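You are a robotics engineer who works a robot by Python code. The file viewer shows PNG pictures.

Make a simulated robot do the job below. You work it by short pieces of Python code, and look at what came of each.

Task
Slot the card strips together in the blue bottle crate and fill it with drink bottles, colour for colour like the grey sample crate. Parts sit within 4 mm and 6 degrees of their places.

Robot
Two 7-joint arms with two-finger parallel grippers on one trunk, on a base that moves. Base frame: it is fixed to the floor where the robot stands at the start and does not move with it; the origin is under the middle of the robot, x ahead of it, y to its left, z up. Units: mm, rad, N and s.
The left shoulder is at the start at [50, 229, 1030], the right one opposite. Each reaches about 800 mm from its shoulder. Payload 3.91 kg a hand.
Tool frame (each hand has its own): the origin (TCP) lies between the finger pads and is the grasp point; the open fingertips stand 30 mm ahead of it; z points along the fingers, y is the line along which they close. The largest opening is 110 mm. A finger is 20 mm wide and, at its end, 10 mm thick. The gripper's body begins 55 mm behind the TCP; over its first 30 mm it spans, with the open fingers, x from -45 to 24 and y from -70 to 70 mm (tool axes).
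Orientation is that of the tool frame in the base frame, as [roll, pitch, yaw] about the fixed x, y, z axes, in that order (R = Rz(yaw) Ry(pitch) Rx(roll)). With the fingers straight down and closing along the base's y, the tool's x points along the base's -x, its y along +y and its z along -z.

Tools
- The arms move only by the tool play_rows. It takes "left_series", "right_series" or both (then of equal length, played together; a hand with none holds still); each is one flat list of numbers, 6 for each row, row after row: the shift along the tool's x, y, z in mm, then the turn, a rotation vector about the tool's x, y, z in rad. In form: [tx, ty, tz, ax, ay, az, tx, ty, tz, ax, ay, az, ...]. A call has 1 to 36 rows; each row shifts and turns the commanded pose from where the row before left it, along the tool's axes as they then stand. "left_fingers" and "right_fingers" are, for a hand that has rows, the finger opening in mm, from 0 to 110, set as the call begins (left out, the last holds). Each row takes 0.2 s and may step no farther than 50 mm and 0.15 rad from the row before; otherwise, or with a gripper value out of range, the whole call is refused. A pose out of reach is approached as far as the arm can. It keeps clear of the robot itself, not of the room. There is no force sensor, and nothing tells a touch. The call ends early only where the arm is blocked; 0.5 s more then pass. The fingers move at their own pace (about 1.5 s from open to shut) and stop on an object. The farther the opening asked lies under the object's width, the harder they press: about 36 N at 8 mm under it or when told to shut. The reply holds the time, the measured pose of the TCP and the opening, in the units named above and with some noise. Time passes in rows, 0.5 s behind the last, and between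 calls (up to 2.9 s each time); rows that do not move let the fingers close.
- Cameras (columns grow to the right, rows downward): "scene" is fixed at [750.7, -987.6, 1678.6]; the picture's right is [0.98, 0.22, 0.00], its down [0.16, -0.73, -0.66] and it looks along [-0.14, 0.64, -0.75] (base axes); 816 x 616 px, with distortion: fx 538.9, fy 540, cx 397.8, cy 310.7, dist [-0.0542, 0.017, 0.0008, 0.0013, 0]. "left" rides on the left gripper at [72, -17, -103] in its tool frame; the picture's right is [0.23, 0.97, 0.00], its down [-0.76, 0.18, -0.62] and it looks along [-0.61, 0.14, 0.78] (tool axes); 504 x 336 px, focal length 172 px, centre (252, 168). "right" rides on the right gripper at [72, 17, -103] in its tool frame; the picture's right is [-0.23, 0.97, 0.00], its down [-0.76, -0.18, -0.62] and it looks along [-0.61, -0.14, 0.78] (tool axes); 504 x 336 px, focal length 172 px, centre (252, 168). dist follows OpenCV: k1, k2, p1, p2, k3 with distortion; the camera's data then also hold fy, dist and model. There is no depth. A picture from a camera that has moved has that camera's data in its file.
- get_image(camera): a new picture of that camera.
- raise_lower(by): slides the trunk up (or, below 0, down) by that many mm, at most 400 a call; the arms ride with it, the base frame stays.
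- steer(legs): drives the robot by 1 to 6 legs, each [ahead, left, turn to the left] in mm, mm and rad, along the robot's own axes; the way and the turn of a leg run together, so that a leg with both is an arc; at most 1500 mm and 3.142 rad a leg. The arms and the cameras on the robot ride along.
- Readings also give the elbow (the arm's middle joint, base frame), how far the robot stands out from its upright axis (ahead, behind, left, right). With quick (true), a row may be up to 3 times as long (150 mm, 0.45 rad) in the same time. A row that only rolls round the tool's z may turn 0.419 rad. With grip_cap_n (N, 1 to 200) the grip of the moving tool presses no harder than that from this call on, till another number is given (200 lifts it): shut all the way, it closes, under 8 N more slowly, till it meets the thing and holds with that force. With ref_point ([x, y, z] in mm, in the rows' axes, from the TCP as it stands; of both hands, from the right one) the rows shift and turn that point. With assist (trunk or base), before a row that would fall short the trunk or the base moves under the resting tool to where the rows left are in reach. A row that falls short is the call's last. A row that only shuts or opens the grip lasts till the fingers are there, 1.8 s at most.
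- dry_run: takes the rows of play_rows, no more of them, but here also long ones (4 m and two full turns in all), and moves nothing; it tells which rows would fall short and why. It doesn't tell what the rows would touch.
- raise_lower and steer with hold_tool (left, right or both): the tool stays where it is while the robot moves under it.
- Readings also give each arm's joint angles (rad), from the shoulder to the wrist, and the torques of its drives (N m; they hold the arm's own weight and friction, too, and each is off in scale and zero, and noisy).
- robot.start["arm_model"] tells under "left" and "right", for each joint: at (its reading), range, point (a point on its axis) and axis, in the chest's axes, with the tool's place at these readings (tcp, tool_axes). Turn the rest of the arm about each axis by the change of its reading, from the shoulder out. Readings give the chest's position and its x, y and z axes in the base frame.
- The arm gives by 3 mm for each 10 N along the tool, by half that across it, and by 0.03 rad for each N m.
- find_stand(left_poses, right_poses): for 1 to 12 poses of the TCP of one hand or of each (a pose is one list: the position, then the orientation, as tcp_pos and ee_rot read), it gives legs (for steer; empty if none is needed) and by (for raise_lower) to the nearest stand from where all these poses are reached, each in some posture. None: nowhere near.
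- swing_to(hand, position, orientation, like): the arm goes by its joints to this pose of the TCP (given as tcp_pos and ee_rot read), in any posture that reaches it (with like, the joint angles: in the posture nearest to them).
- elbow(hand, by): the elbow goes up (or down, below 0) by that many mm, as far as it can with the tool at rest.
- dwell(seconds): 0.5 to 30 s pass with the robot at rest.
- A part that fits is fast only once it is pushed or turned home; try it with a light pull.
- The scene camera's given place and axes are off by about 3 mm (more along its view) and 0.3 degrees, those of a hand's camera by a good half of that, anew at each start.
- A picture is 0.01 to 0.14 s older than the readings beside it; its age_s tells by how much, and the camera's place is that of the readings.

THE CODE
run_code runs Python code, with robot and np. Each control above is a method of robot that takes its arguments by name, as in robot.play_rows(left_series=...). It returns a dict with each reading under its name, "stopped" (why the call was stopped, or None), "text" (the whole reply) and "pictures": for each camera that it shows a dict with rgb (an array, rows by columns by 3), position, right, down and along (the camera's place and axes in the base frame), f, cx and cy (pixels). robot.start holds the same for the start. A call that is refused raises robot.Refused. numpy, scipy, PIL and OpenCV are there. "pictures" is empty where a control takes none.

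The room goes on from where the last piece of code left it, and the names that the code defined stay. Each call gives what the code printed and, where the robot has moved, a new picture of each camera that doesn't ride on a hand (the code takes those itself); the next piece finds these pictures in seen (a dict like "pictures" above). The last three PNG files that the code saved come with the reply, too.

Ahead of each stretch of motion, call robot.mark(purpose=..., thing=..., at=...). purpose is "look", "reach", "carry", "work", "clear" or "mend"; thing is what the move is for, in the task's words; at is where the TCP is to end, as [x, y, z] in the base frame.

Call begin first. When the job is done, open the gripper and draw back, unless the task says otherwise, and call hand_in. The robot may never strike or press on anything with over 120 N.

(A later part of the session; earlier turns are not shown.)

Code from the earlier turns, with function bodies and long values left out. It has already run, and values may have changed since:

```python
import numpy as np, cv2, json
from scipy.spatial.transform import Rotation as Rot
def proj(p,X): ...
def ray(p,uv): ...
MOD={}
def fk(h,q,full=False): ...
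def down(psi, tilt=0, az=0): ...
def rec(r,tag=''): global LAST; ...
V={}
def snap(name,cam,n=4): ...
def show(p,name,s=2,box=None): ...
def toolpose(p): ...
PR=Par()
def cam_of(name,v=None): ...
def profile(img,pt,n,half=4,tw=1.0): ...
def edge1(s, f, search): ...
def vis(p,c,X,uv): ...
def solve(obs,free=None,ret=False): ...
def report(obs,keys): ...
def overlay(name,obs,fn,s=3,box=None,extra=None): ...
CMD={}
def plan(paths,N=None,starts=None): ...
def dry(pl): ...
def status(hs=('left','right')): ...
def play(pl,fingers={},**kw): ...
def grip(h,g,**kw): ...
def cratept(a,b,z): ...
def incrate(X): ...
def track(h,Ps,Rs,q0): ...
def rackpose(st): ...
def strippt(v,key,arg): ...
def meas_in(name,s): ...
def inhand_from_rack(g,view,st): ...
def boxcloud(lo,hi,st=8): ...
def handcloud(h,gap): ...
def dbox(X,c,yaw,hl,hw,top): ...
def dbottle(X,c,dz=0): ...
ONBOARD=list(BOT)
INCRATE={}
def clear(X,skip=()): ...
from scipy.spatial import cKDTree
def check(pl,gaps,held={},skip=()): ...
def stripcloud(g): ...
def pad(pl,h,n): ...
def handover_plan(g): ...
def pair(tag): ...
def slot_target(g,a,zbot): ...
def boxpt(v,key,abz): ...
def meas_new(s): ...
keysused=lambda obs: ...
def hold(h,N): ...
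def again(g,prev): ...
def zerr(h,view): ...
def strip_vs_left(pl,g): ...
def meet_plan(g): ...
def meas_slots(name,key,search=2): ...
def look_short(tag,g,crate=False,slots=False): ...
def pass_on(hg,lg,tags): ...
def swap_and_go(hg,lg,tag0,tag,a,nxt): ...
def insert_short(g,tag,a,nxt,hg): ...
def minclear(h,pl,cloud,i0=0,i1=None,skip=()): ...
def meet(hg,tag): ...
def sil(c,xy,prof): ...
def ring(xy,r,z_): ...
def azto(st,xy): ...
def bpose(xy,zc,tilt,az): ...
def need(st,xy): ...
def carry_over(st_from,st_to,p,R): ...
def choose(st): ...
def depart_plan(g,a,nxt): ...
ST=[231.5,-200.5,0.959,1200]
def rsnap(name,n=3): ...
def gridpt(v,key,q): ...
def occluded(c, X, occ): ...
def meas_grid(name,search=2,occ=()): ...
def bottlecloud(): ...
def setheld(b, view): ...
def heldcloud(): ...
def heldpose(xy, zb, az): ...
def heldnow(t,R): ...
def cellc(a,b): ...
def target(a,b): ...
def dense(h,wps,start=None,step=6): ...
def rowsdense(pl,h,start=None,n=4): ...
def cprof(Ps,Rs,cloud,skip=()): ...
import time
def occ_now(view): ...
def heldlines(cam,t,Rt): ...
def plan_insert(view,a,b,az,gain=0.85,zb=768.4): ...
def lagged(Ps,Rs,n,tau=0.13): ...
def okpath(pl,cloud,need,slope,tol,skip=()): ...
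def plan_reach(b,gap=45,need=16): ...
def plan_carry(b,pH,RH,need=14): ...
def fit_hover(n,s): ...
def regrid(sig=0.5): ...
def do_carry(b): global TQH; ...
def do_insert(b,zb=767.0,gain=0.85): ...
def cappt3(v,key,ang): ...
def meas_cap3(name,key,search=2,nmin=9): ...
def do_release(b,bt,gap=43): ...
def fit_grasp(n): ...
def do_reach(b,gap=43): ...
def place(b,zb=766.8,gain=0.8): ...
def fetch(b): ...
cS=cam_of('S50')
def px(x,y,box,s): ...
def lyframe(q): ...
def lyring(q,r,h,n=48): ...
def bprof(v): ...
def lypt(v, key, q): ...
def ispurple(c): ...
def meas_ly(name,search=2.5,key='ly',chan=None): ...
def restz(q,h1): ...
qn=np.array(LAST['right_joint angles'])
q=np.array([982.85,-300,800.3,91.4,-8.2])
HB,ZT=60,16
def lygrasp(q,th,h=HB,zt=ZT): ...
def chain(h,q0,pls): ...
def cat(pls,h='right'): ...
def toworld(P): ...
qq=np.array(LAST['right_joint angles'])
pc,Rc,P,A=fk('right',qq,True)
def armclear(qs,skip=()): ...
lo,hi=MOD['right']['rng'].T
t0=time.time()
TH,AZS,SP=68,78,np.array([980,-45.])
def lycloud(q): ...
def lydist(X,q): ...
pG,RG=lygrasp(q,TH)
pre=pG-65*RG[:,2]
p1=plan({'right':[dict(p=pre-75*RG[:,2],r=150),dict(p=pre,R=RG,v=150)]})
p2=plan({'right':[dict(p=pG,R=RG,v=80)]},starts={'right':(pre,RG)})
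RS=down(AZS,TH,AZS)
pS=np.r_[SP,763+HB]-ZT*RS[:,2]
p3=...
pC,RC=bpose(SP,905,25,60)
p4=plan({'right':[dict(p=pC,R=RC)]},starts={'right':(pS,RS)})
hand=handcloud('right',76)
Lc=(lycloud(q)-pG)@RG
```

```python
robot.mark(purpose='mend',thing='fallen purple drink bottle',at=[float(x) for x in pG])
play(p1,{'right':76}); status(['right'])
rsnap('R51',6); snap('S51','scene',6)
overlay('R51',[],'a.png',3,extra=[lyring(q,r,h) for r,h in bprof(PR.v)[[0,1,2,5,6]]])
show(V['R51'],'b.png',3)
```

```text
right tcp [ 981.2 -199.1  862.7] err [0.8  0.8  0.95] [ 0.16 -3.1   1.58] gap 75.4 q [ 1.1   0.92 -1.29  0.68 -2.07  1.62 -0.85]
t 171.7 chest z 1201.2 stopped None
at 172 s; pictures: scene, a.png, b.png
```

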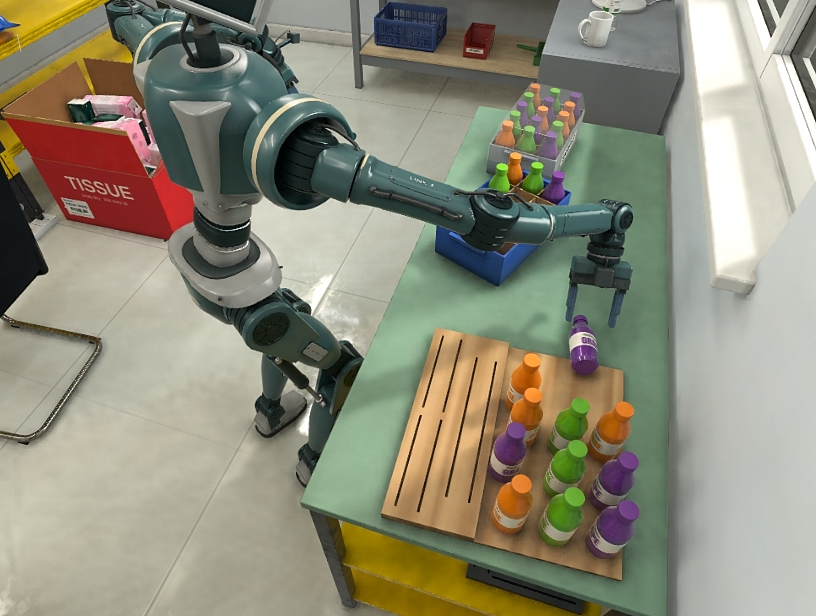

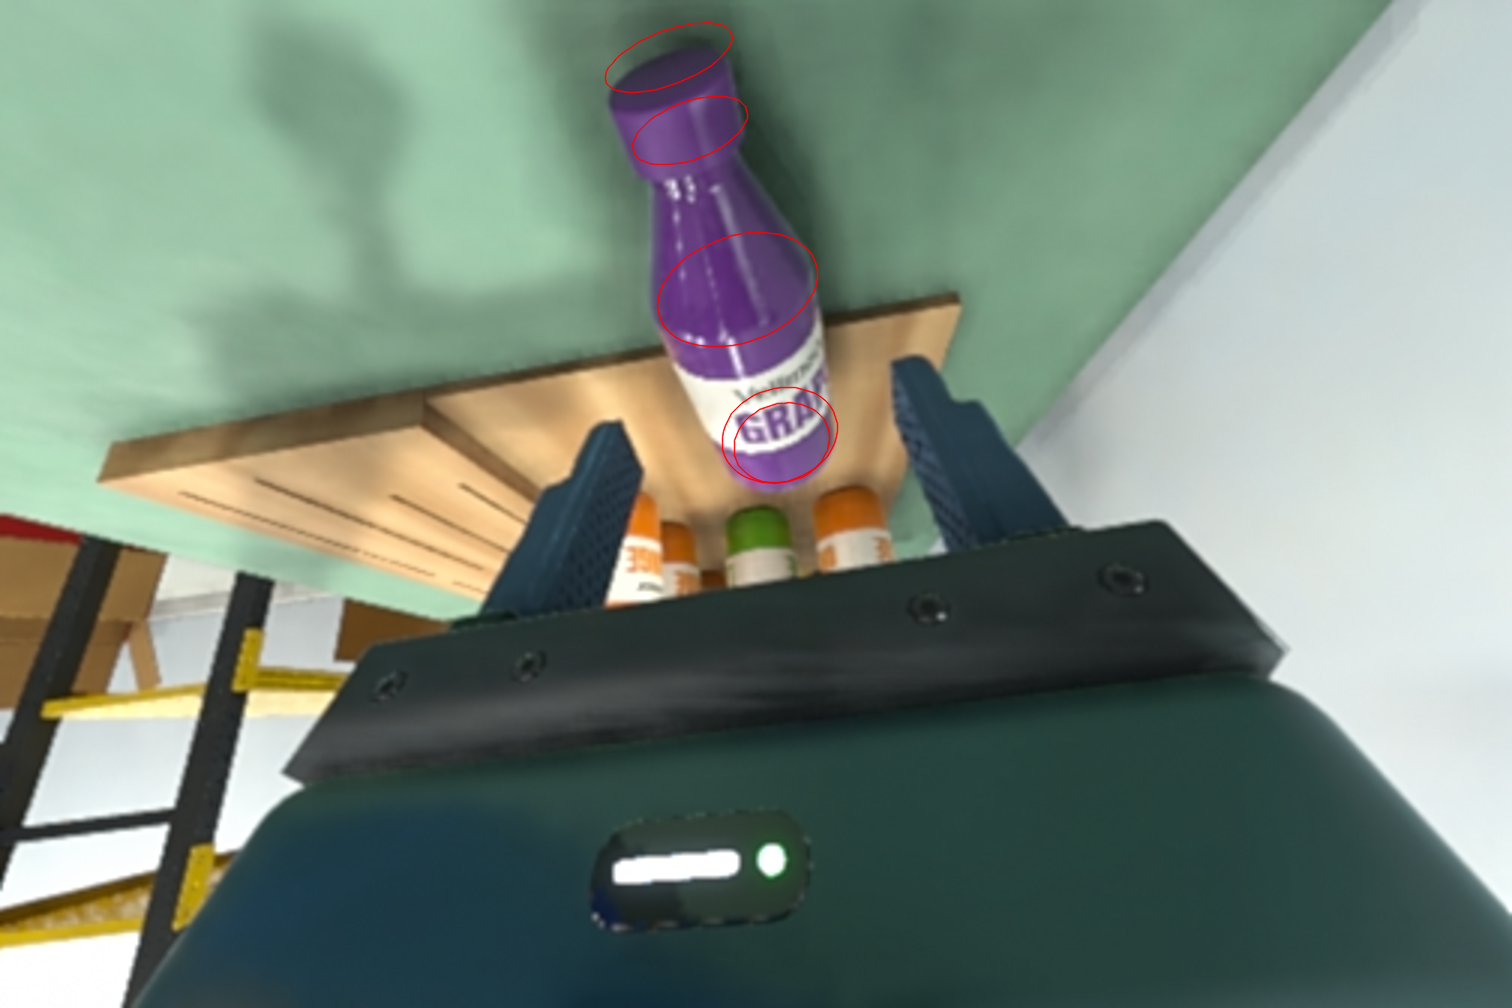

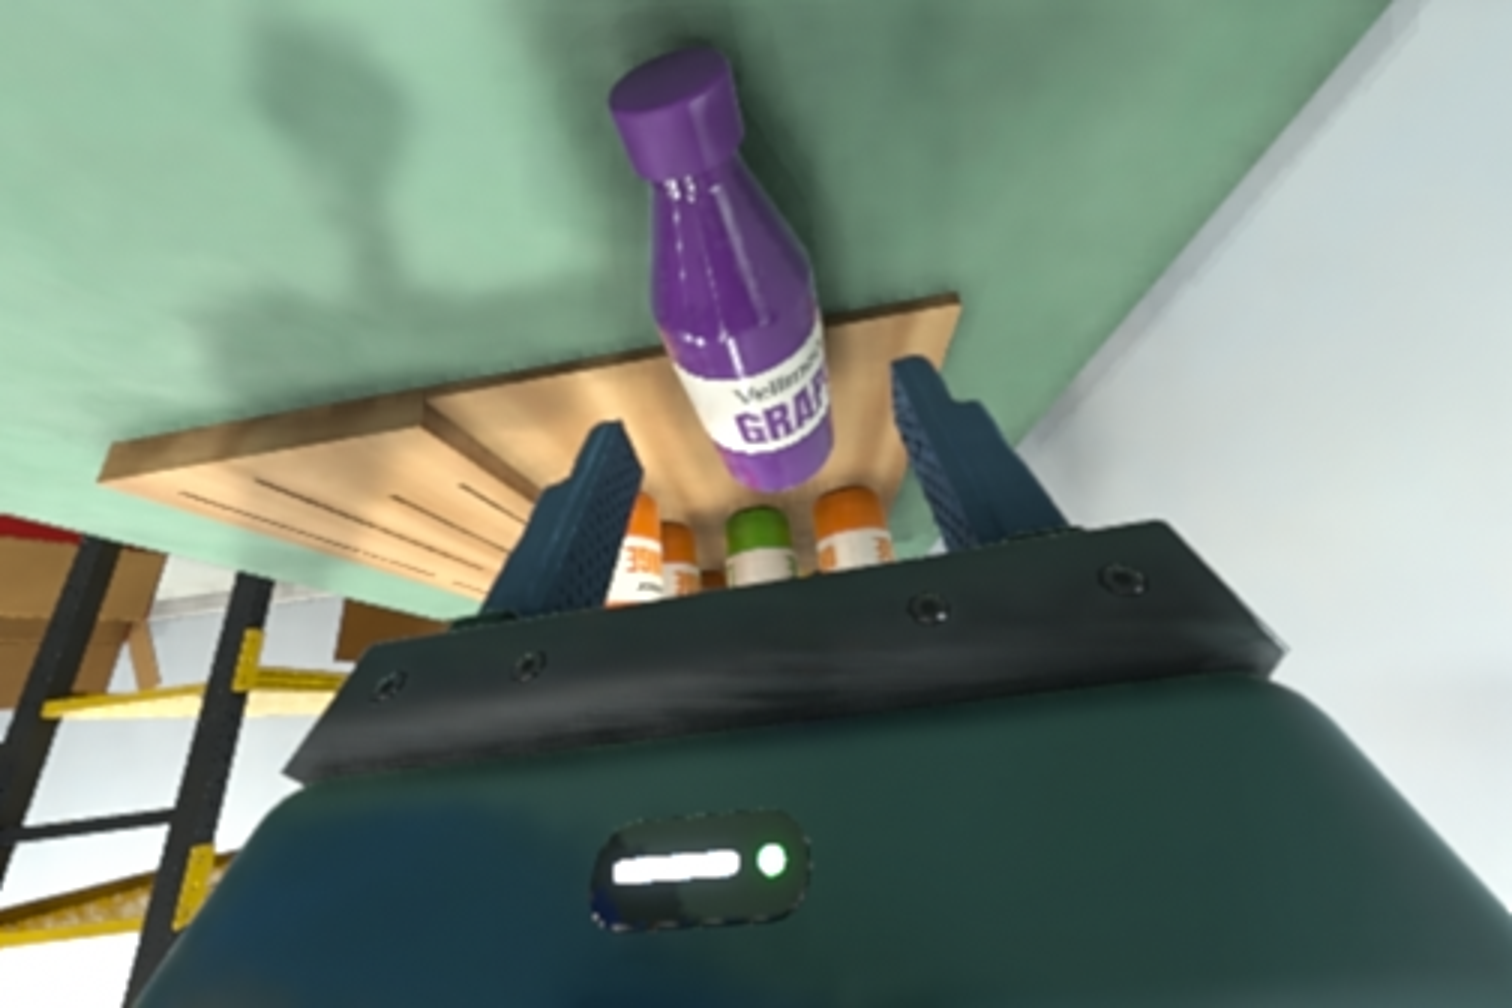

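```python
def tri(obs):
    A=np.zeros((3,3)); b=np.zeros(3)
    for c,uv in obs:
        o_,d_=ray(c,uv); d_=d_/np.linalg.norm(d_); M=np.eye(3)-np.outer(d_,d_); A+=M; b+=M@o_
    return np.linalg.solve(A,b)
cR=cam_of('R51'); Ct=tri([(cR,px(668,84,(0,0),3)),(cS,px(284,205,(560,305),14))]); print('cap top',Ct,proj(cR,Ct)*3,(proj(cS,Ct)-[560,305])*14)
o_,d_=ray(cS,px(352,869,(560,305),14)); Pts=o_+np.linspace(1050,1200,1501)[:,None]*d_/np.linalg.norm(d_); dist=np.linalg.norm(Pts-Ct,axis=1); print([(Pts[i].round(1),dist[i].round(1)) for i in range(0,1501,50) if 790<Pts[i,2]<812])
def meas_ly(name,search=2.5,key='ly'):
    p=V[name]; c=cam_of(name); S=np.r_[0,.5,1,np.linspace(1,2,20)[1:],np.linspace(2,3,12)[1:],3.5,4,5,5.25,5.5,5.75,6]; A=np.linspace(0,2*np.pi,120,endpoint=False)
    Q=np.array([[s,a] for s in S for a in A]); uv=proj(c,lypt(PR.v,key,Q)); k=8; H,W=p['rgb'].shape[:2]; m=np.zeros((H*k,W*k),np.uint8); G=uv.reshape(len(S),len(A),2)
    for i in range(len(S)-1): cv2.fillConvexPoly(m,cv2.convexHull(np.round(np.vstack([G[i],G[i+1]])*k).astype(np.int32)),255)
    cn=max(cv2.findContours(m,cv2.RETR_EXTERNAL,cv2.CHAIN_APPROX_NONE)[0],key=len)[:,0]/k; tr=cKDTree(uv); n_=len(cn); AA=[];U=[];N=[]
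    for i in range(0,n_,20):
        d=cn[(i+8)%n_]-cn[i-8]; n=np.array([d[1],-d[0]])/np.linalg.norm(d)
        t=np.round((cn[i]+n*0.8)*k).astype(int)
        if not(0<=t[0]<W*k and 0<=t[1]<H*k): continue
        if m[t[1],t[0]]: n=-n
        dd,j=tr.query(cn[i])
        if dd>0.9 or not vis(p,c,lypt(PR.v,key,Q[j:j+1])[0],uv[j]): continue
        s,pr=profile(p['rgb'],uv[j],n,search+3,0.6); ci,co=pr[3],pr[-4]
        if ispurple(co) or not(ispurple(ci) or ci.min()>170): continue
        f=pr[:,1]-pr[:,2] if ispurple(ci) else -pr[:,2]
        e,g=edge1(s,f,search)
        if e is None or g<5: continue
        AA.append(Q[j]);U.append(uv[j]+n*e);N.append(n)
    if len(AA)<5: return []
    return [dict(view=name,fn=lypt,key=key,arg=np.array(AA),uv=np.array(U),n=np.array(N),sig=0.08*np.sqrt(len(AA)))]
i=np.argmin(np.abs(Pts[:,2]-800)); u=(Ct-Pts[i]); u/=np.linalg.norm(u); q1=np.r_[Ct-150*u,np.degrees(np.arctan2(u[1],u[0])),np.degrees(np.arcsin(u[2]))]; print(q1)
PR.add('ly',q1,[5,5,5,3,3]); PR.add('prof',np.array([23,7,88,12,133.]),[1.5,2,8,1.5,2])
for s_ in (3,2.5,2,2):
    o=meas_ly('R51',s_)+meas_ly('S50',min(s_,2)); solve(o,['ly','prof'])
report(o,['ly','prof']); q=PR.v['ly'].copy(); print(restz(q,PR.v['prof'][2]))
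overlay('R51',o,'a.png',6,(190,5,300,175),extra=[lyring(q,r,h) for r,h in bprof(PR.v)[[5,6]]])
overlay('S50',o,'b.png',12,(560,305,610,385),extra=[lyring(q,r,h) for r,h in bprof(PR.v)[[0,5,6]]])
```

```text
cap top [ 978.04 -156.19  780.52] [[669.78  84.53]] [[282.66 204.86]]
[(array([ 980.3, -307.2,  809.6]), np.float64(153.8)), (array([ 981.3, -304.1,  805.8]), np.float64(150.1)), (array([ 982.4, -301.1,  801.9]), np.float64(146.6)), (array([ 983.4, -298.1,  798. ]), np.float64(143.1)), (array([ 984.4, -295.1,  794.2]), np.float64(139.8)), (array([ 985.4, -292.1,  790.3]), np.float64(136.5))]
[ 983.03 -304.75  800.67   91.92   -7.72]
ly [ 981.35 -303.82  803.99   91.52   -9.78] +- [0.27 0.18 0.41 0.14 0.29]
prof [ 21.59   9.13  92.29  10.88 132.19] +- [0.41 0.88 0.86 0.74 1.75]
R51 ly:0.15/0.43
S50 ly:0.36/0.45
(np.float64(801.3573840837859), np.float64(-7.202131925853035), np.float64(46.02700977331927))
at 172 s; pictures: a.png, b.png
```

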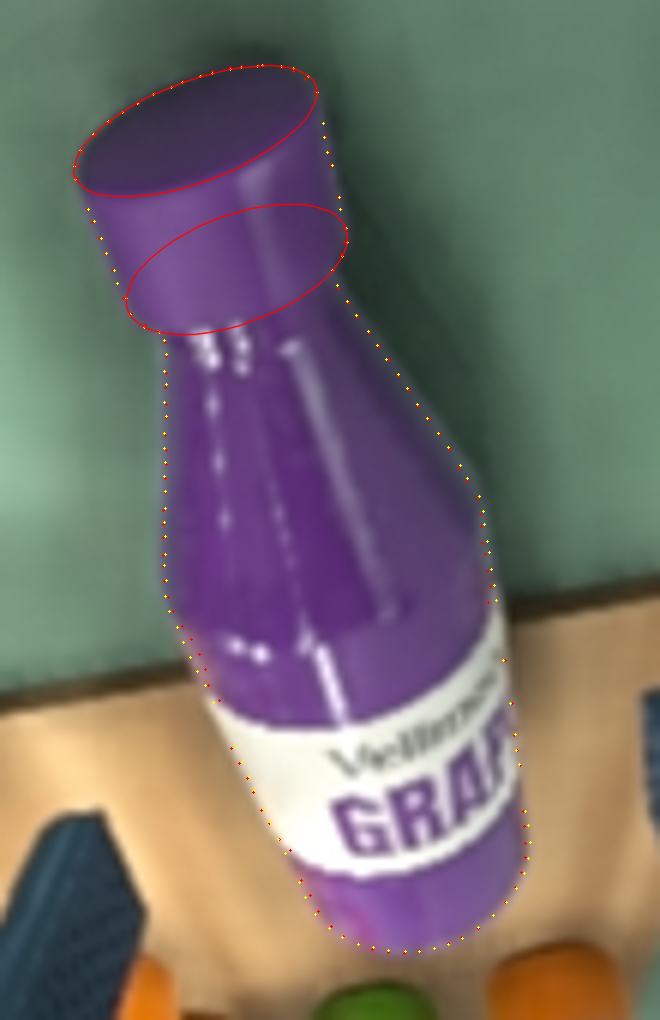

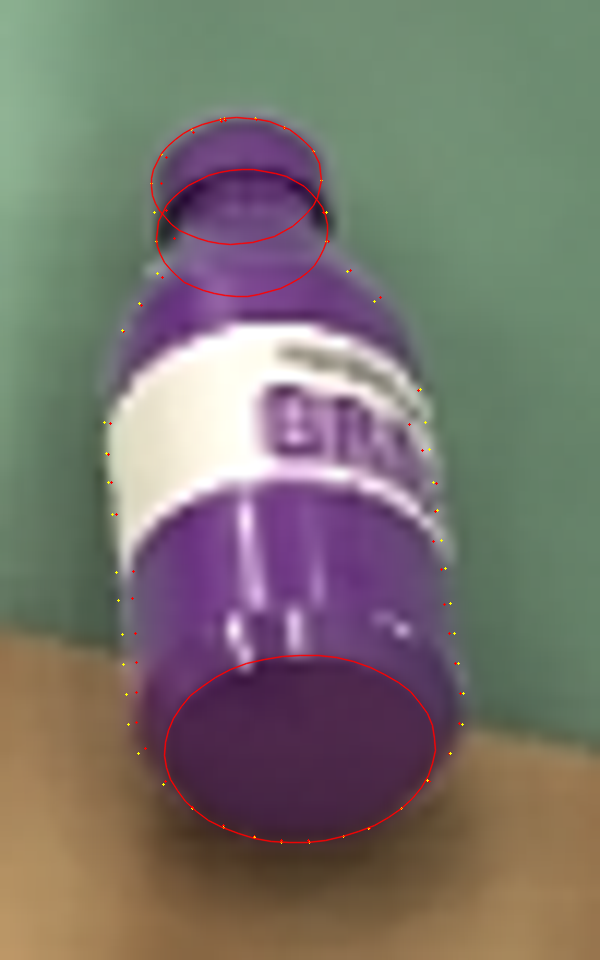

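```python
pG,RG=lygrasp(q,TH); print(pG,clear(hand@RG.T+pG))
p2=plan({'right':[dict(p=pG-40*RG[:,2],R=RG,r=20,v=100),dict(p=pG,R=RG,v=70)]}); d=dry(p2); print(d); assert 'every row' in d
print([round(lydist(hand@R.T+p,q)) for p,R in zip(*p2['right'])])
play(p2); status(['right'])
rsnap('R52',4); t,Rt=toolpose(V['R52']); B,u,s,w=lyframe(q); print('axis point in tool',Rt.T@(B+HB*u-t),Rt.T@u)
assert abs((Rt.T@(B+HB*u-t))[1])<4
grip('right',0); status(['right'])
rsnap('R53',6); snap('S53','scene',6)
overlay('R53',[],'a.png',3,extra=[lyring(q,r,h) for r,h in bprof(PR.v)[[0,1,2,5,6]]])
overlay('S53',[],'b.png',8,(530,270,640,390),extra=[lyring(q,r,h) for r,h in bprof(PR.v)[[0,5,6]]])
```

```text
[ 979.56 -236.29  807.4 ] ('table', 13)
every row is in reach
[22, 14, 11, 11, 11]
right tcp [ 979.9 -234.8  806.5] err [ 0.34  1.49 -0.9 ] [ 1.64  0.55 -1.63] gap 75.4 q [ 0.99  0.87 -1.31  0.54 -2.06  1.49 -0.9 ]
t 173.0 chest z 1201.2 stopped None
axis point in tool [-1.06 -1.02 16.04] [ 0.93 -0.   -0.37]
right tcp [ 979.8 -234.9  806.9] err [ 0.24  1.39 -0.5 ] [ 1.64  0.55 -1.63] gap 52.6 q [ 0.99  0.88 -1.31  0.55 -2.06  1.49 -0.9 ]
t 174.2 chest z 1201.2 stopped None
at 174 s; pictures: scene, a.png, b.png
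```

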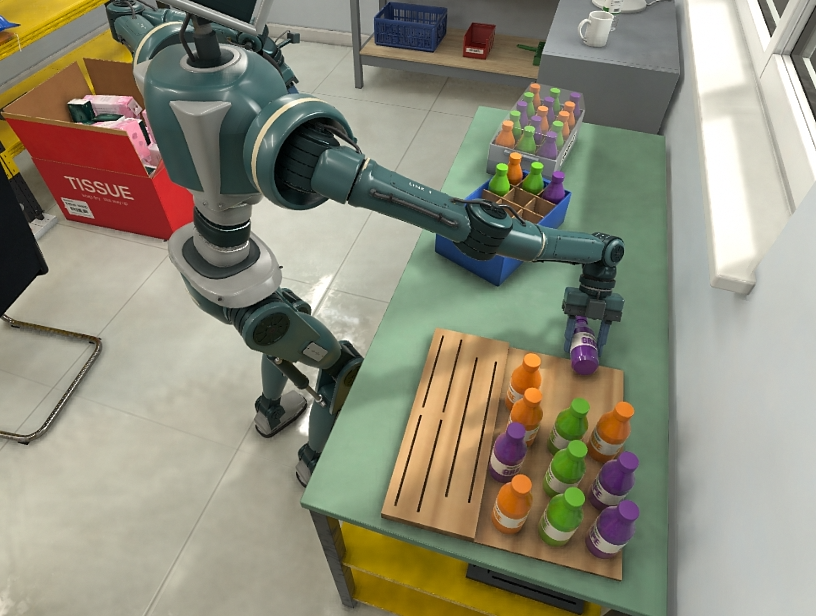

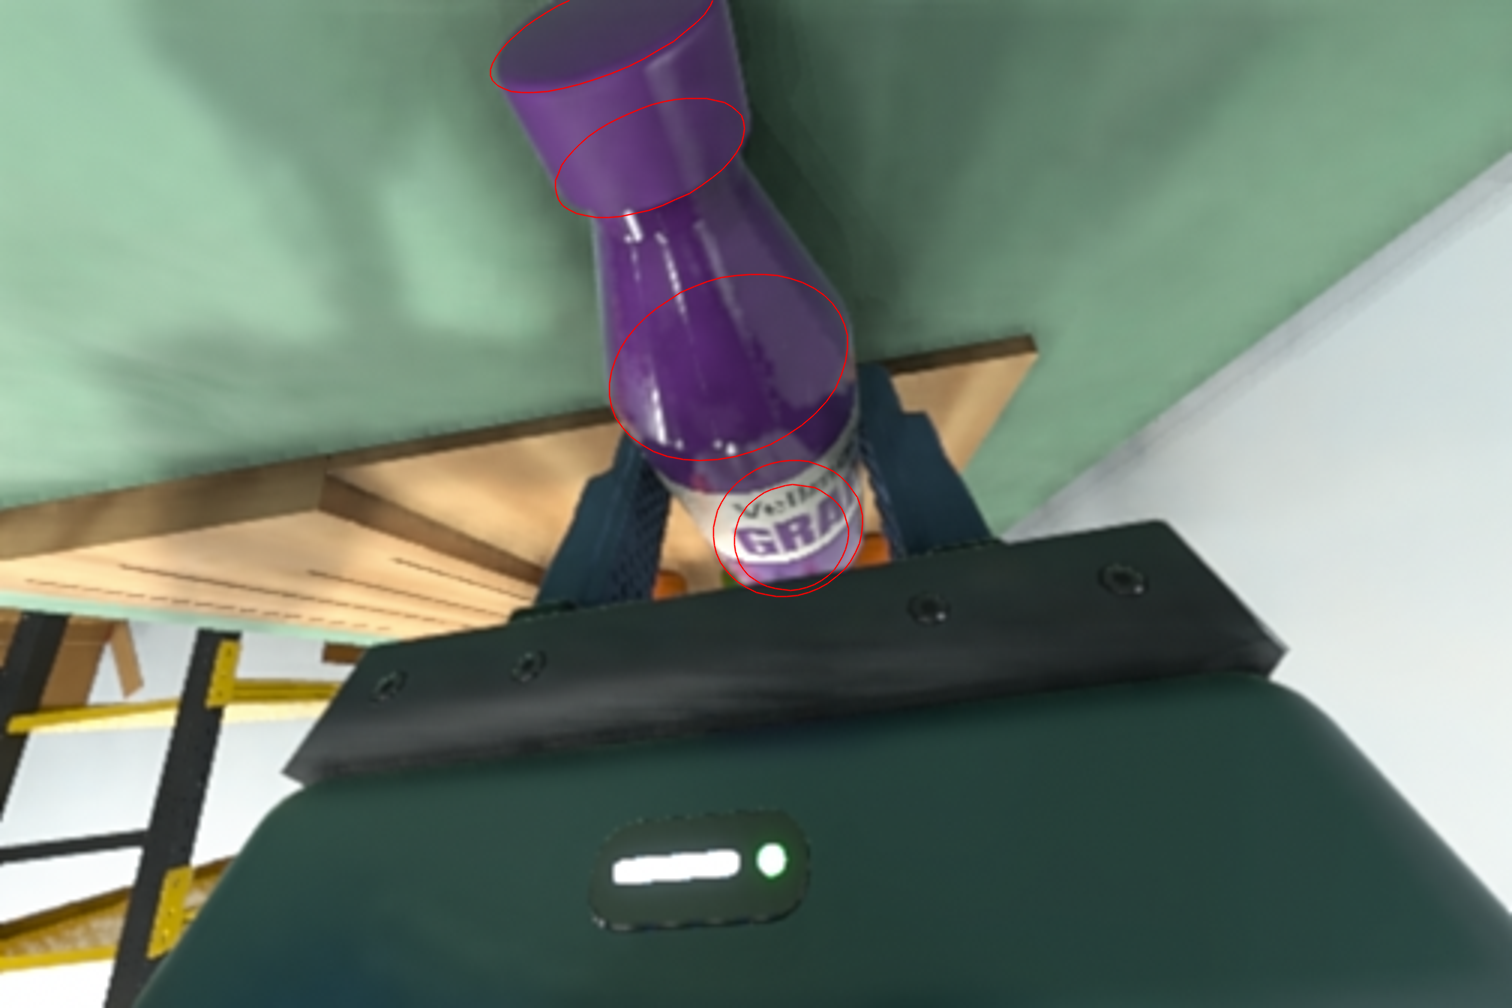

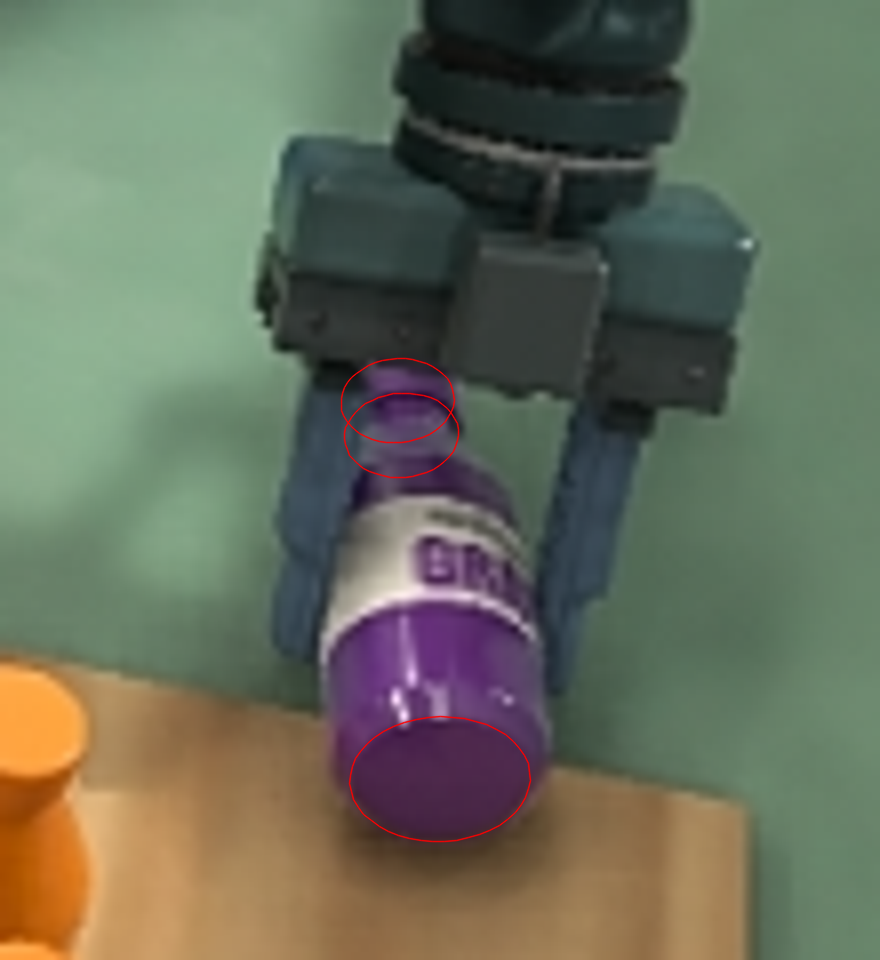

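```python
PR.add('ly',q,[2,2,2,1.5,1.5])
for s_ in (2.5,2):
    o=meas_ly('R53',s_)+meas_ly('S53',2); solve(o,['ly'])
report(o,['ly']); q2=PR.v['ly'].copy(); B,u,s,w=lyframe(q2); t,Rt=toolpose(V['R53'])
Bt,ut=Rt.T@(B-t),Rt.T@u; print('in hand',Bt+HB*ut,ut)
def uppose(Bt,ut,xy,zb,az):
    R=down(az,np.degrees(np.arctan2(ut[0],-ut[2])),az); w=R@ut; R=Rot.from_rotvec(np.cross(w,[0,0,1.])).as_matrix()@R
    return np.r_[xy,zb]-R@Bt,R
pS,RS=uppose(Bt,ut,SP,763+12,AZS); p0,R0=CMD['right']
p3=plan({'right':[dict(p=p0+[0,0,22],R=R0,r=12,v=70),dict(p=(p0+pS)/2+[0,0,75],r=100),dict(p=pS+[0,0,14],R=RS),dict(p=pS,R=RS,v=60)]})
Lc=(lycloud(q2)-t)@Rt; print([clear(Lc@R.T+p)[1] for p,R in zip(*p3['right'])],minclear('right',p3,handcloud('right',54)))
T=track('right',*p3['right'],LAST['right_joint angles']); print(armclear(T),T[-1],np.abs(T[:,5]).min())
d=dry(p3); print(d); assert 'every row' in d
robot.mark(purpose='mend',thing='fallen purple drink bottle',at=[float(x) for x in pS-[0,0,12]])
play(p3); status(['right']); TQH=np.array(LAST['right_joint torques']); print(TQH,LAST['right_elbow'])
rsnap('R54',6); snap('S54','scene',6); t,Rt=toolpose(V['R54'])
ex=[ring((t+Rt@(Bt+h*ut))[:2],r,(t+Rt@(Bt+h*ut))[2]) for r,h in bprof(PR.v)[[0,1,2,5,6]]]
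overlay('R54',[],'a.png',3,extra=ex); overlay('S54',[],'b.png',7,(520,200,660,340),extra=ex)
```

```text
ly [ 982.04 -303.11  803.06   91.42   -9.21] +- [0.24 0.16 0.49 0.11 0.24]
R53 ly:-0.14/0.52
S53 ly:0.64/0.61
in hand [ 0.09 -0.04 16.2 ] [ 0.92  0.   -0.38]
[9, 22, 35, 44, 47, 47, 46, 44, 43, 41, 39, 38, 36, 33, 28, 21, 11] ('table', 23)
('O2', 50) [ 0.45  1.02 -0.71  0.84 -0.34  0.69 -1.82  0.  ] 0.6224923290161148
every row is in reach
right tcp [976.8 -58.7 839.2] err [-0.12  0.98 -1.91] [ 1.34 -0.26 -3.9 ] gap 52.6 q [ 0.38  0.97 -0.51  0.84 -0.54  0.71 -1.74]
t 178.1 chest z 1201.2 stopped None
[ 8.35 15.34  4.37  1.74  1.33  0.06  0.01] [699.0, -365.2, 1037.7]
at 178 s; pictures: scene, a.png, b.png
```

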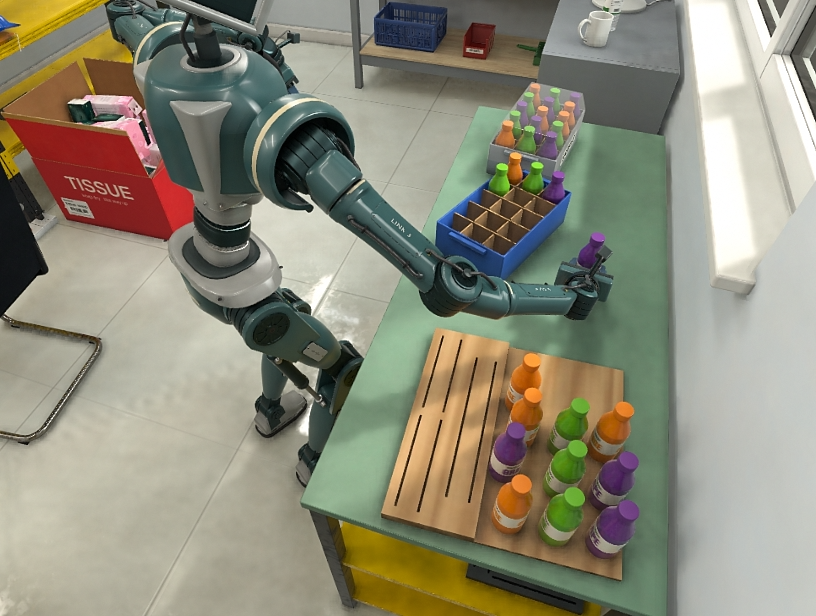

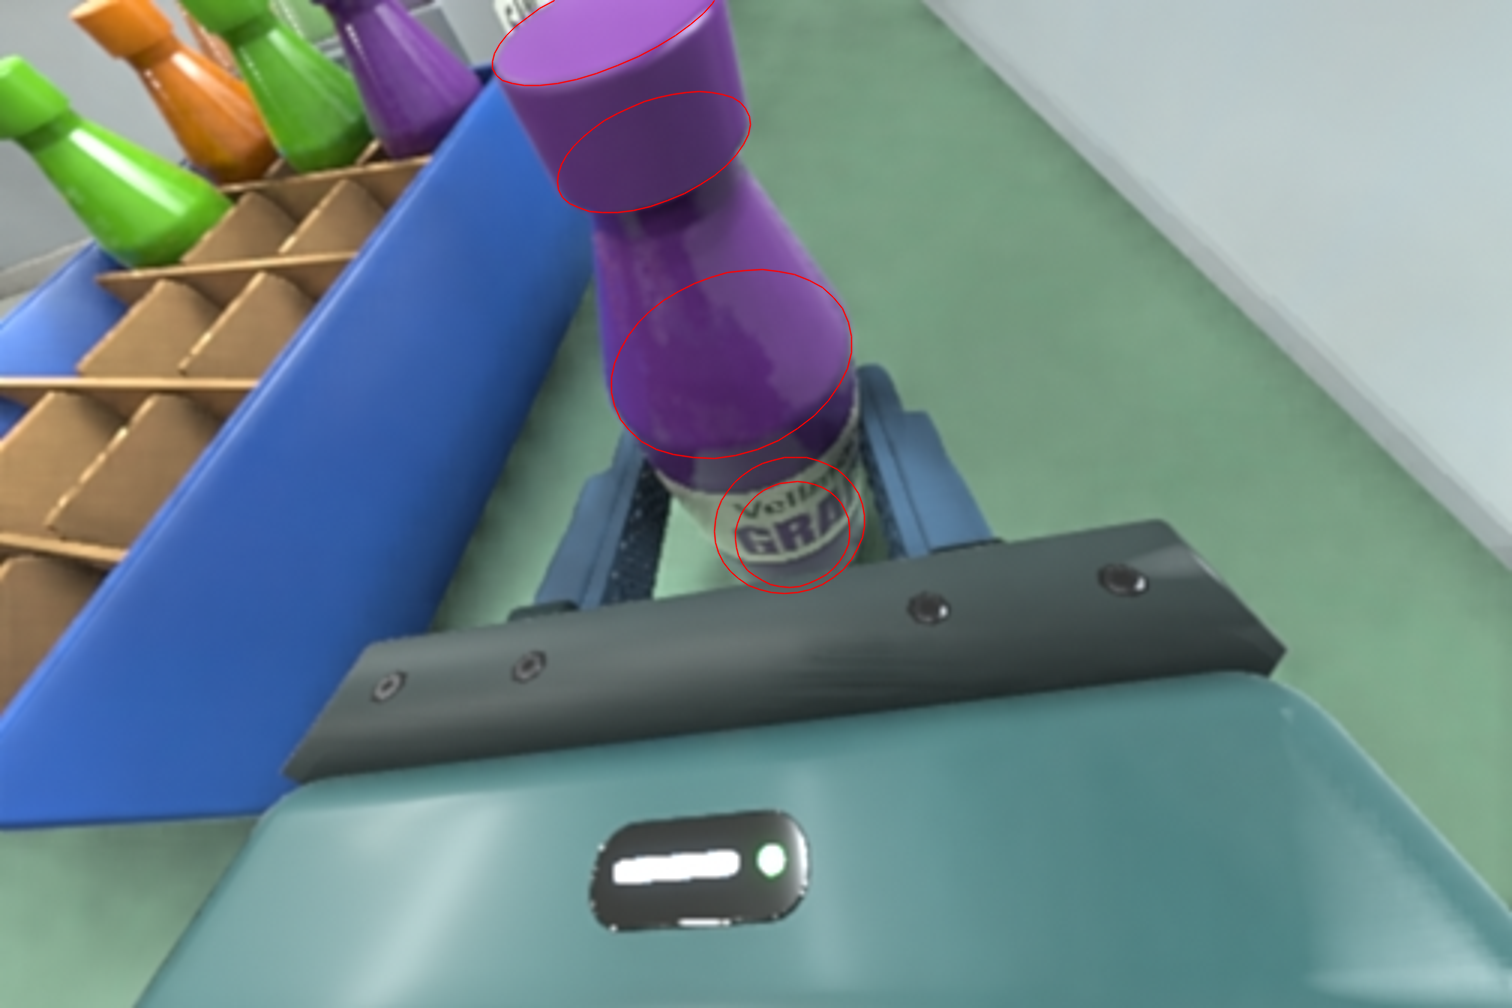

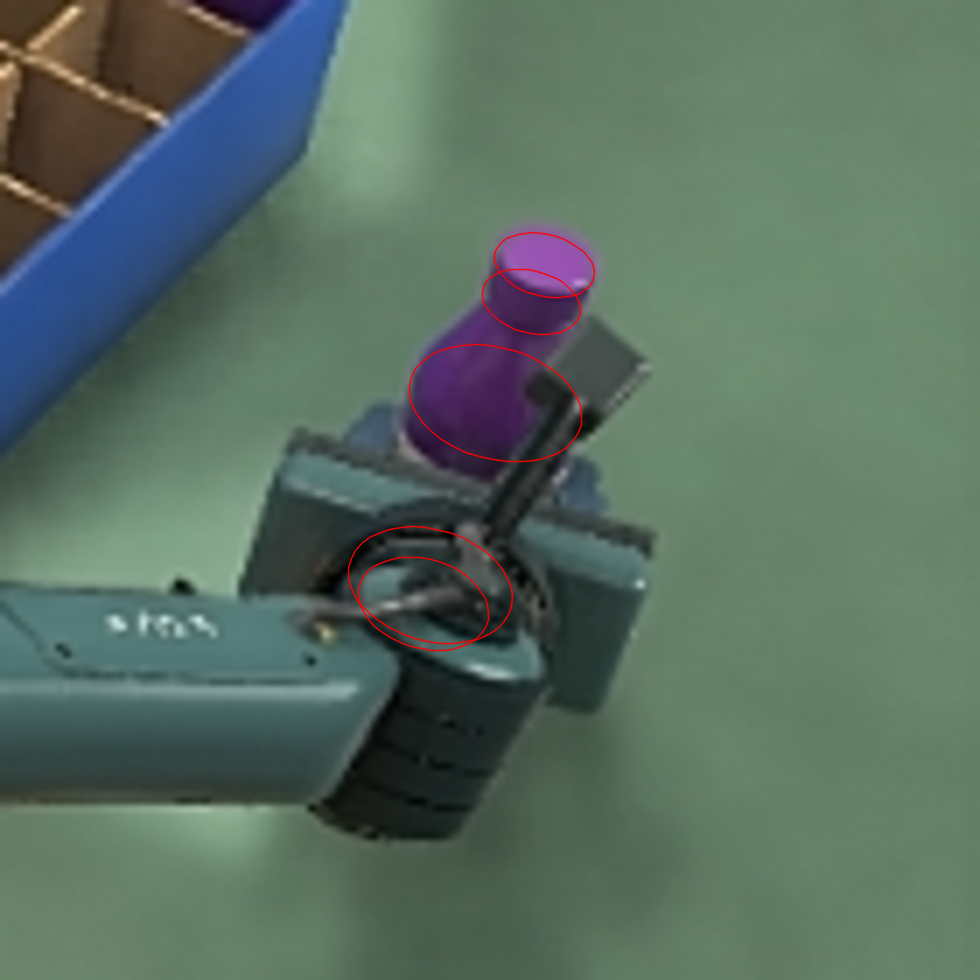

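```python
print('bottom',t+Rt@Bt,'axis',Rt@ut)
dz=(t+Rt@Bt)[2]-761.5; p0,R0=CMD['right']
pl=plan({'right':[dict(p=p0-[0,0,dz],R=R0,v=28)]}); play(pl); status(['right']); print(np.array(LAST['right_joint torques'])-TQH)
rsnap('R55',4); t,Rt=toolpose(V['R55']); print('bottom',t+Rt@Bt,'axis',Rt@ut)
ex=[ring((t+Rt@(Bt+h*ut))[:2],r,(t+Rt@(Bt+h*ut))[2]) for r,h in bprof(PR.v)[[0,1,2,5,6]]]
overlay('R55',[],'a.png',2,extra=ex)
```

```text
bottom [980.84 -44.49 773.77] axis [-0. -0.  1.]
right tcp [976.5 -59.1 826.9] err [-0.42  0.58 -1.94] [ 0.36 -0.05 -3.9 ] gap 52.6 q [ 0.39  0.94 -0.51  0.79 -0.55  0.74 -1.77]
t 179.1 chest z 1201.2 stopped None
[-0.09 -1.3   0.21 -0.26  0.21  0.25 -0.13]
bottom [979.84 -44.66 761.89] axis [-0. -0.  1.]
at 179 s; pictures: scene, a.png
```

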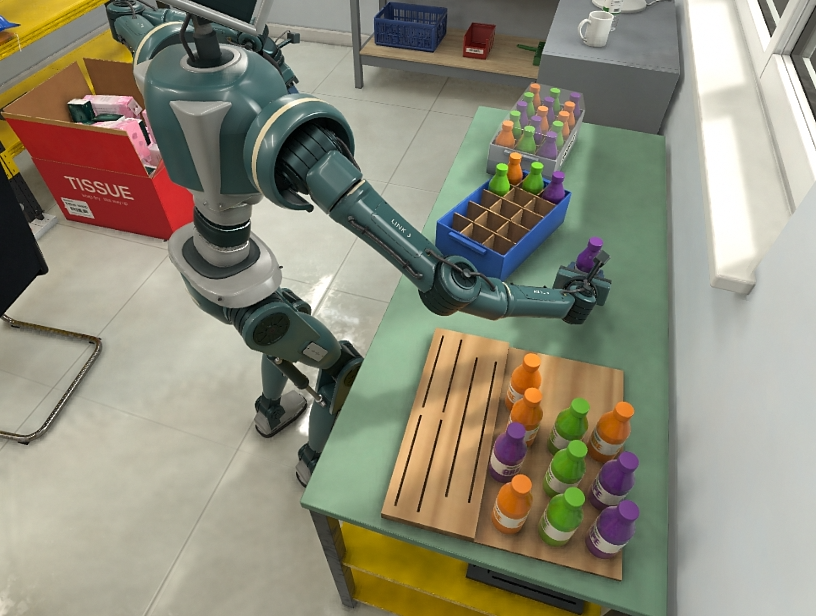

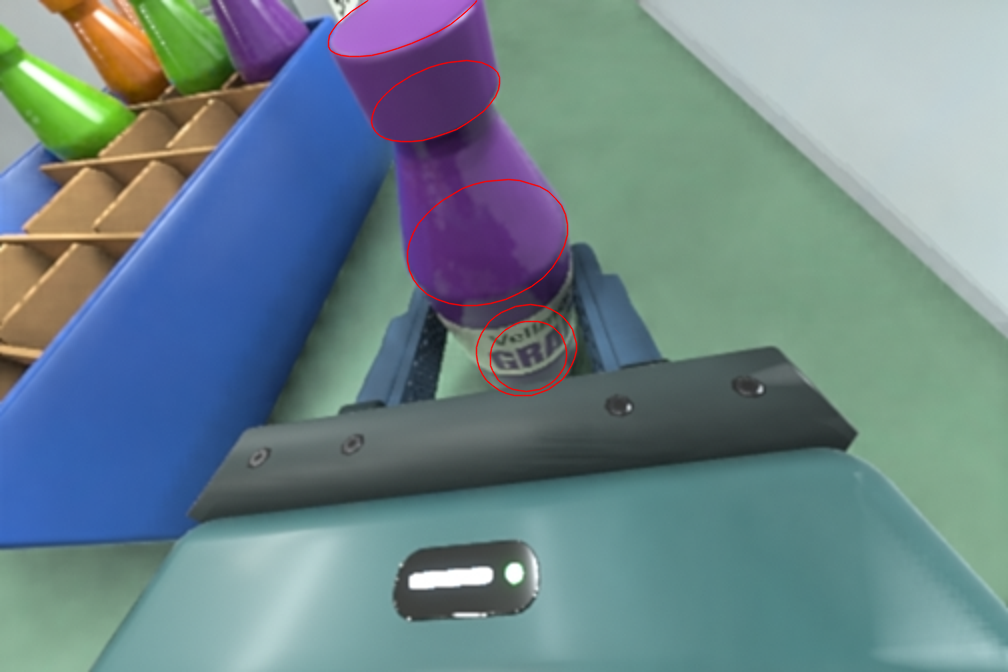

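```python
grip('right',70); status(['right']); print(np.array(LAST['right_joint torques'])-TQH)
rsnap('R56',6); snap('S56','scene',6)
xy=(t+Rt@Bt)[:2]; PR.add('c_P2',np.r_[xy,913],[3,3,1.0])
for s_ in (2.5,2):
    o=meas_cap3('R56','c_P2',s_,7)+meas_cap3('S56','c_P2',s_); solve(o,['c_P2'])
report(o,['c_P2']); xy=PR.v['c_P2'][:2]
ex=[ring(xy,r,763+h) for r,h in bprof(PR.v)[[0,1,2,5,6]]]
overlay('R56',o,'a.png',2,extra=ex)
for t2,az2,az3 in [(25,60,45),(18,65,45),(18,50,40)]:
    pC,RC=bpose(xy,905,t2,az2); p0,R0=CMD['right']
    p4=plan({'right':[dict(p=pC,R=RC,v=110)]})
    pH,RH=bpose(cratept(*target(62,0),0),1011.5,t2,az3)
    p5=plan({'right':[dict(p=pC+[0,0,135],r=60),dict(p=pH+[0,0,28],r=60),dict(p=pH,R=RH)]},starts={'right':(pC,RC)})
    chain('right',LAST['right_joint angles'],[p4,p5]); print(dry(cat([p4,p5])))
    Ps,Rs=rowsdense(p4,'right',n=2); print([round(dbottle(handcloud('right',70)@R.T+p,xy,-6).min()) for p,R in zip(Ps,Rs)])
```

```text
right tcp [976.8 -60.3 827. ] err [-0.12 -0.62 -1.84] [ 0.46  0.39 -2.81] gap 70.5 q [ 0.39  0.94 -0.51  0.79 -0.55  0.74 -1.77]
t 179.7 chest z 1201.2 stopped None
[-0.51 -2.23 -1.01 -0.68 -0.44  0.13 -0.13]
c_P2 [979.67 -47.35 912.59] +- [0.64 1.25 0.93]
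S56 c_P2:0.18/0.16
 rows 8 short 0.0 margin [1.54 1.32 1.25 0.82 1.25 1.05 1.31] min|q6| 0.49 maxdq 0.37 end [ 1.15  1.19 -1.32  1.2  -1.61  0.95 -0.12]
 rows 10 short 0.0 margin [1.46 1.14 1.11 1.04 0.9  0.63 2.13] min|q6| 0.99 maxdq 0.17 end [ 1.5   0.74 -1.46  1.41 -1.96  1.34  0.87]
every row is in reach
[8, 8, 8, 8, 7, 7, 7, 7, 7, 7, 8, 10, 13, 15, 17, 19, 20]
 rows 9 short 0.0 margin [1.55 1.35 1.25 0.81 1.27 0.89 1.3 ] min|q6| 0.54 maxdq 0.31 end [ 1.2   1.11 -1.32  1.06 -1.59  1.12 -0.26]
 rows 10 short 0.0 margin [1.4  1.08 1.07 1.05 1.04 0.56 2.22] min|q6| 1.15 maxdq 0.18 end [ 1.55  0.68 -1.5   1.28 -1.82  1.4   0.78]
every row is in reach
[8, 8, 8, 8, 8, 8, 8, 8, 7, 8, 8, 8, 9, 12, 14, 16, 18, 19, 20]
 rows 9 short 0.0 margin [1.54 1.32 1.18 0.82 1.18 0.91 1.32] min|q6| 0.45 maxdq 0.41 end [ 1.24  1.12 -1.39  1.13 -1.68  1.09  0.1 ]
 rows 10 short 0.0 margin [1.38 1.07 1.04 1.11 1.04 0.55 2.12] min|q6| 1.13 maxdq 0.15 end [ 1.57  0.67 -1.53  1.27 -1.83  1.4   0.88]
every row is in reach
[8, 8, 8, 8, 7, 7, 7, 7, 7, 7, 7, 7, 9, 11, 13, 16, 18, 19, 20]
at 180 s; pictures: scene, a.png
```

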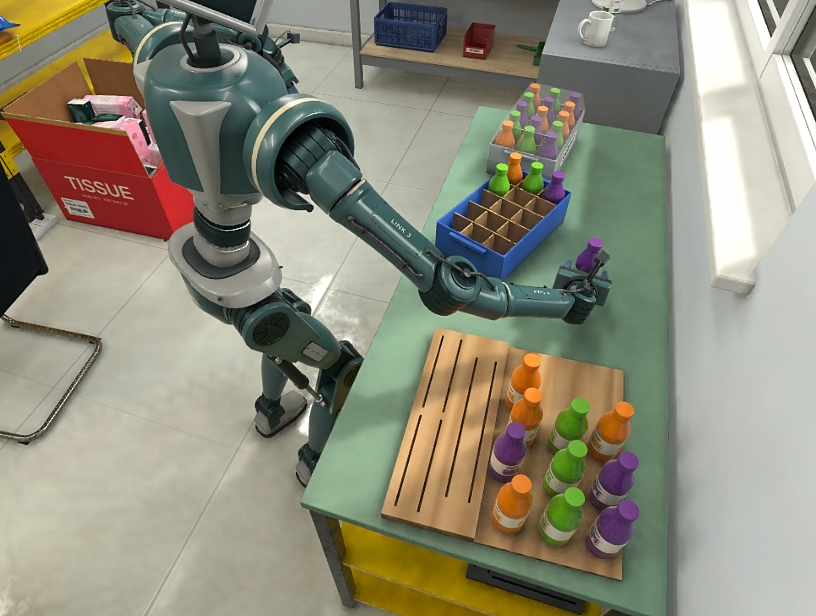

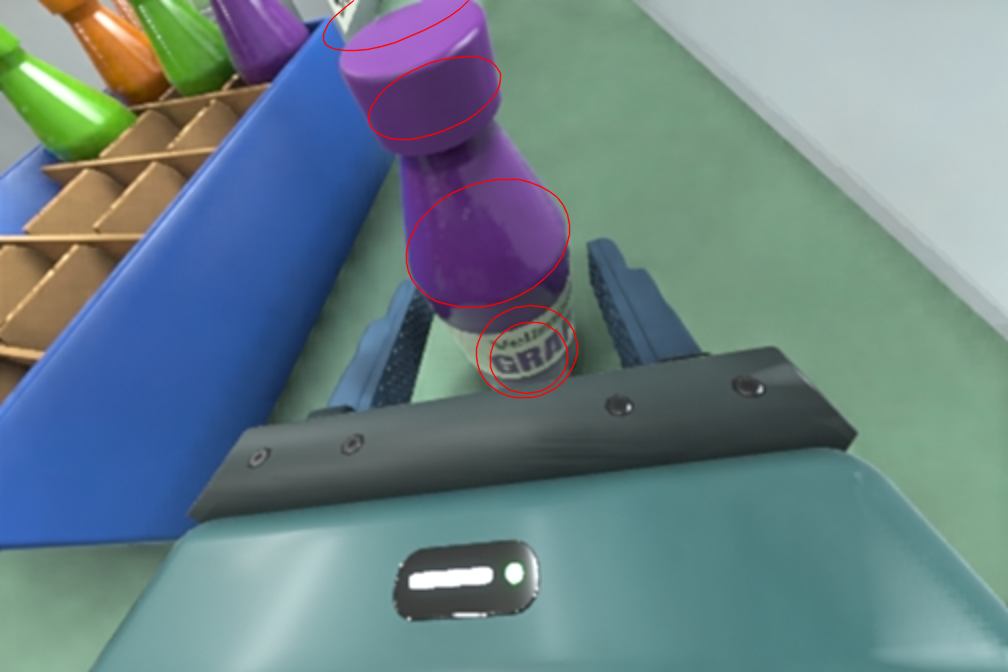

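```python
PR.add('up',np.r_[xy[0],xy[1]+2,760,78,89.999],[5,5,8,1e-3,1e-3])
for s_ in (4,3,2.5,2):
    o=meas_ly('R56',s_,'up')+meas_ly('S56',2,'up'); solve(o,['up'])
report(o,['up']); qu=PR.v['up']
overlay('R56',o,'a.png',5,(150,0,330,210),extra=[lyring(qu,r,h) for r,h in bprof(PR.v)[[0,1,2,5,6]]])
overlay('S56',o,'b.png',14,(570,228,620,280),extra=[lyring(qu,r,h) for r,h in bprof(PR.v)[[5,6]]])
PR.add('c_P2',np.r_[qu[:2],qu[2]+150],[3,3,3])
for s_ in (2.5,2):
    o=meas_cap3('R56','c_P2',s_,7)+meas_cap3('S56','c_P2',s_); solve(o,['c_P2'])
report(o,['c_P2'])
PR.add('c_G2',np.r_[INCRATE['G2'],918],[5,5,5]); PR.add('c_G1',np.r_[INCRATE['G1'],918],[5,5,5]); PR.add('c_P1',np.r_[INCRATE['P1'],918],[5,5,5])
for s_ in (2.5,2):
    o=sum([meas_cap3(n,k,s_) for n in ('S56','RhP2') for k in ('c_O1','c_G1','c_P1','c_G2')],[]); solve(o,['c_O1','c_G1','c_P1','c_G2'])
for k in ('c_O1','c_G1','c_P1','c_G2'): print(k,incrate(PR.v[k]),PR.sd[k])
```

```text
up [979.21 -45.93 760.28  78.    90.  ] +- [0.06 0.39 0.18 0.   0.  ]
R56 up:-0.07/0.52
S56 up:0.08/0.47
c_P2 [980.12 -45.4  910.81] +- [0.78 2.29 1.9 ]
S56 c_P2:0.17/0.15
c_O1 [[124.91 -62.41 917.12]] [0.33 0.41 0.69]
c_G1 [[124.33   1.42 916.4 ]] [0.24 0.31 0.63]
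c_P1 [[124.59  62.21 916.29]] [0.21 0.26 0.6 ]
c_G2 [[ 60.7  -60.49 916.73]] [0.65 4.17 2.75]
at 180 s; pictures: a.png, b.png
```

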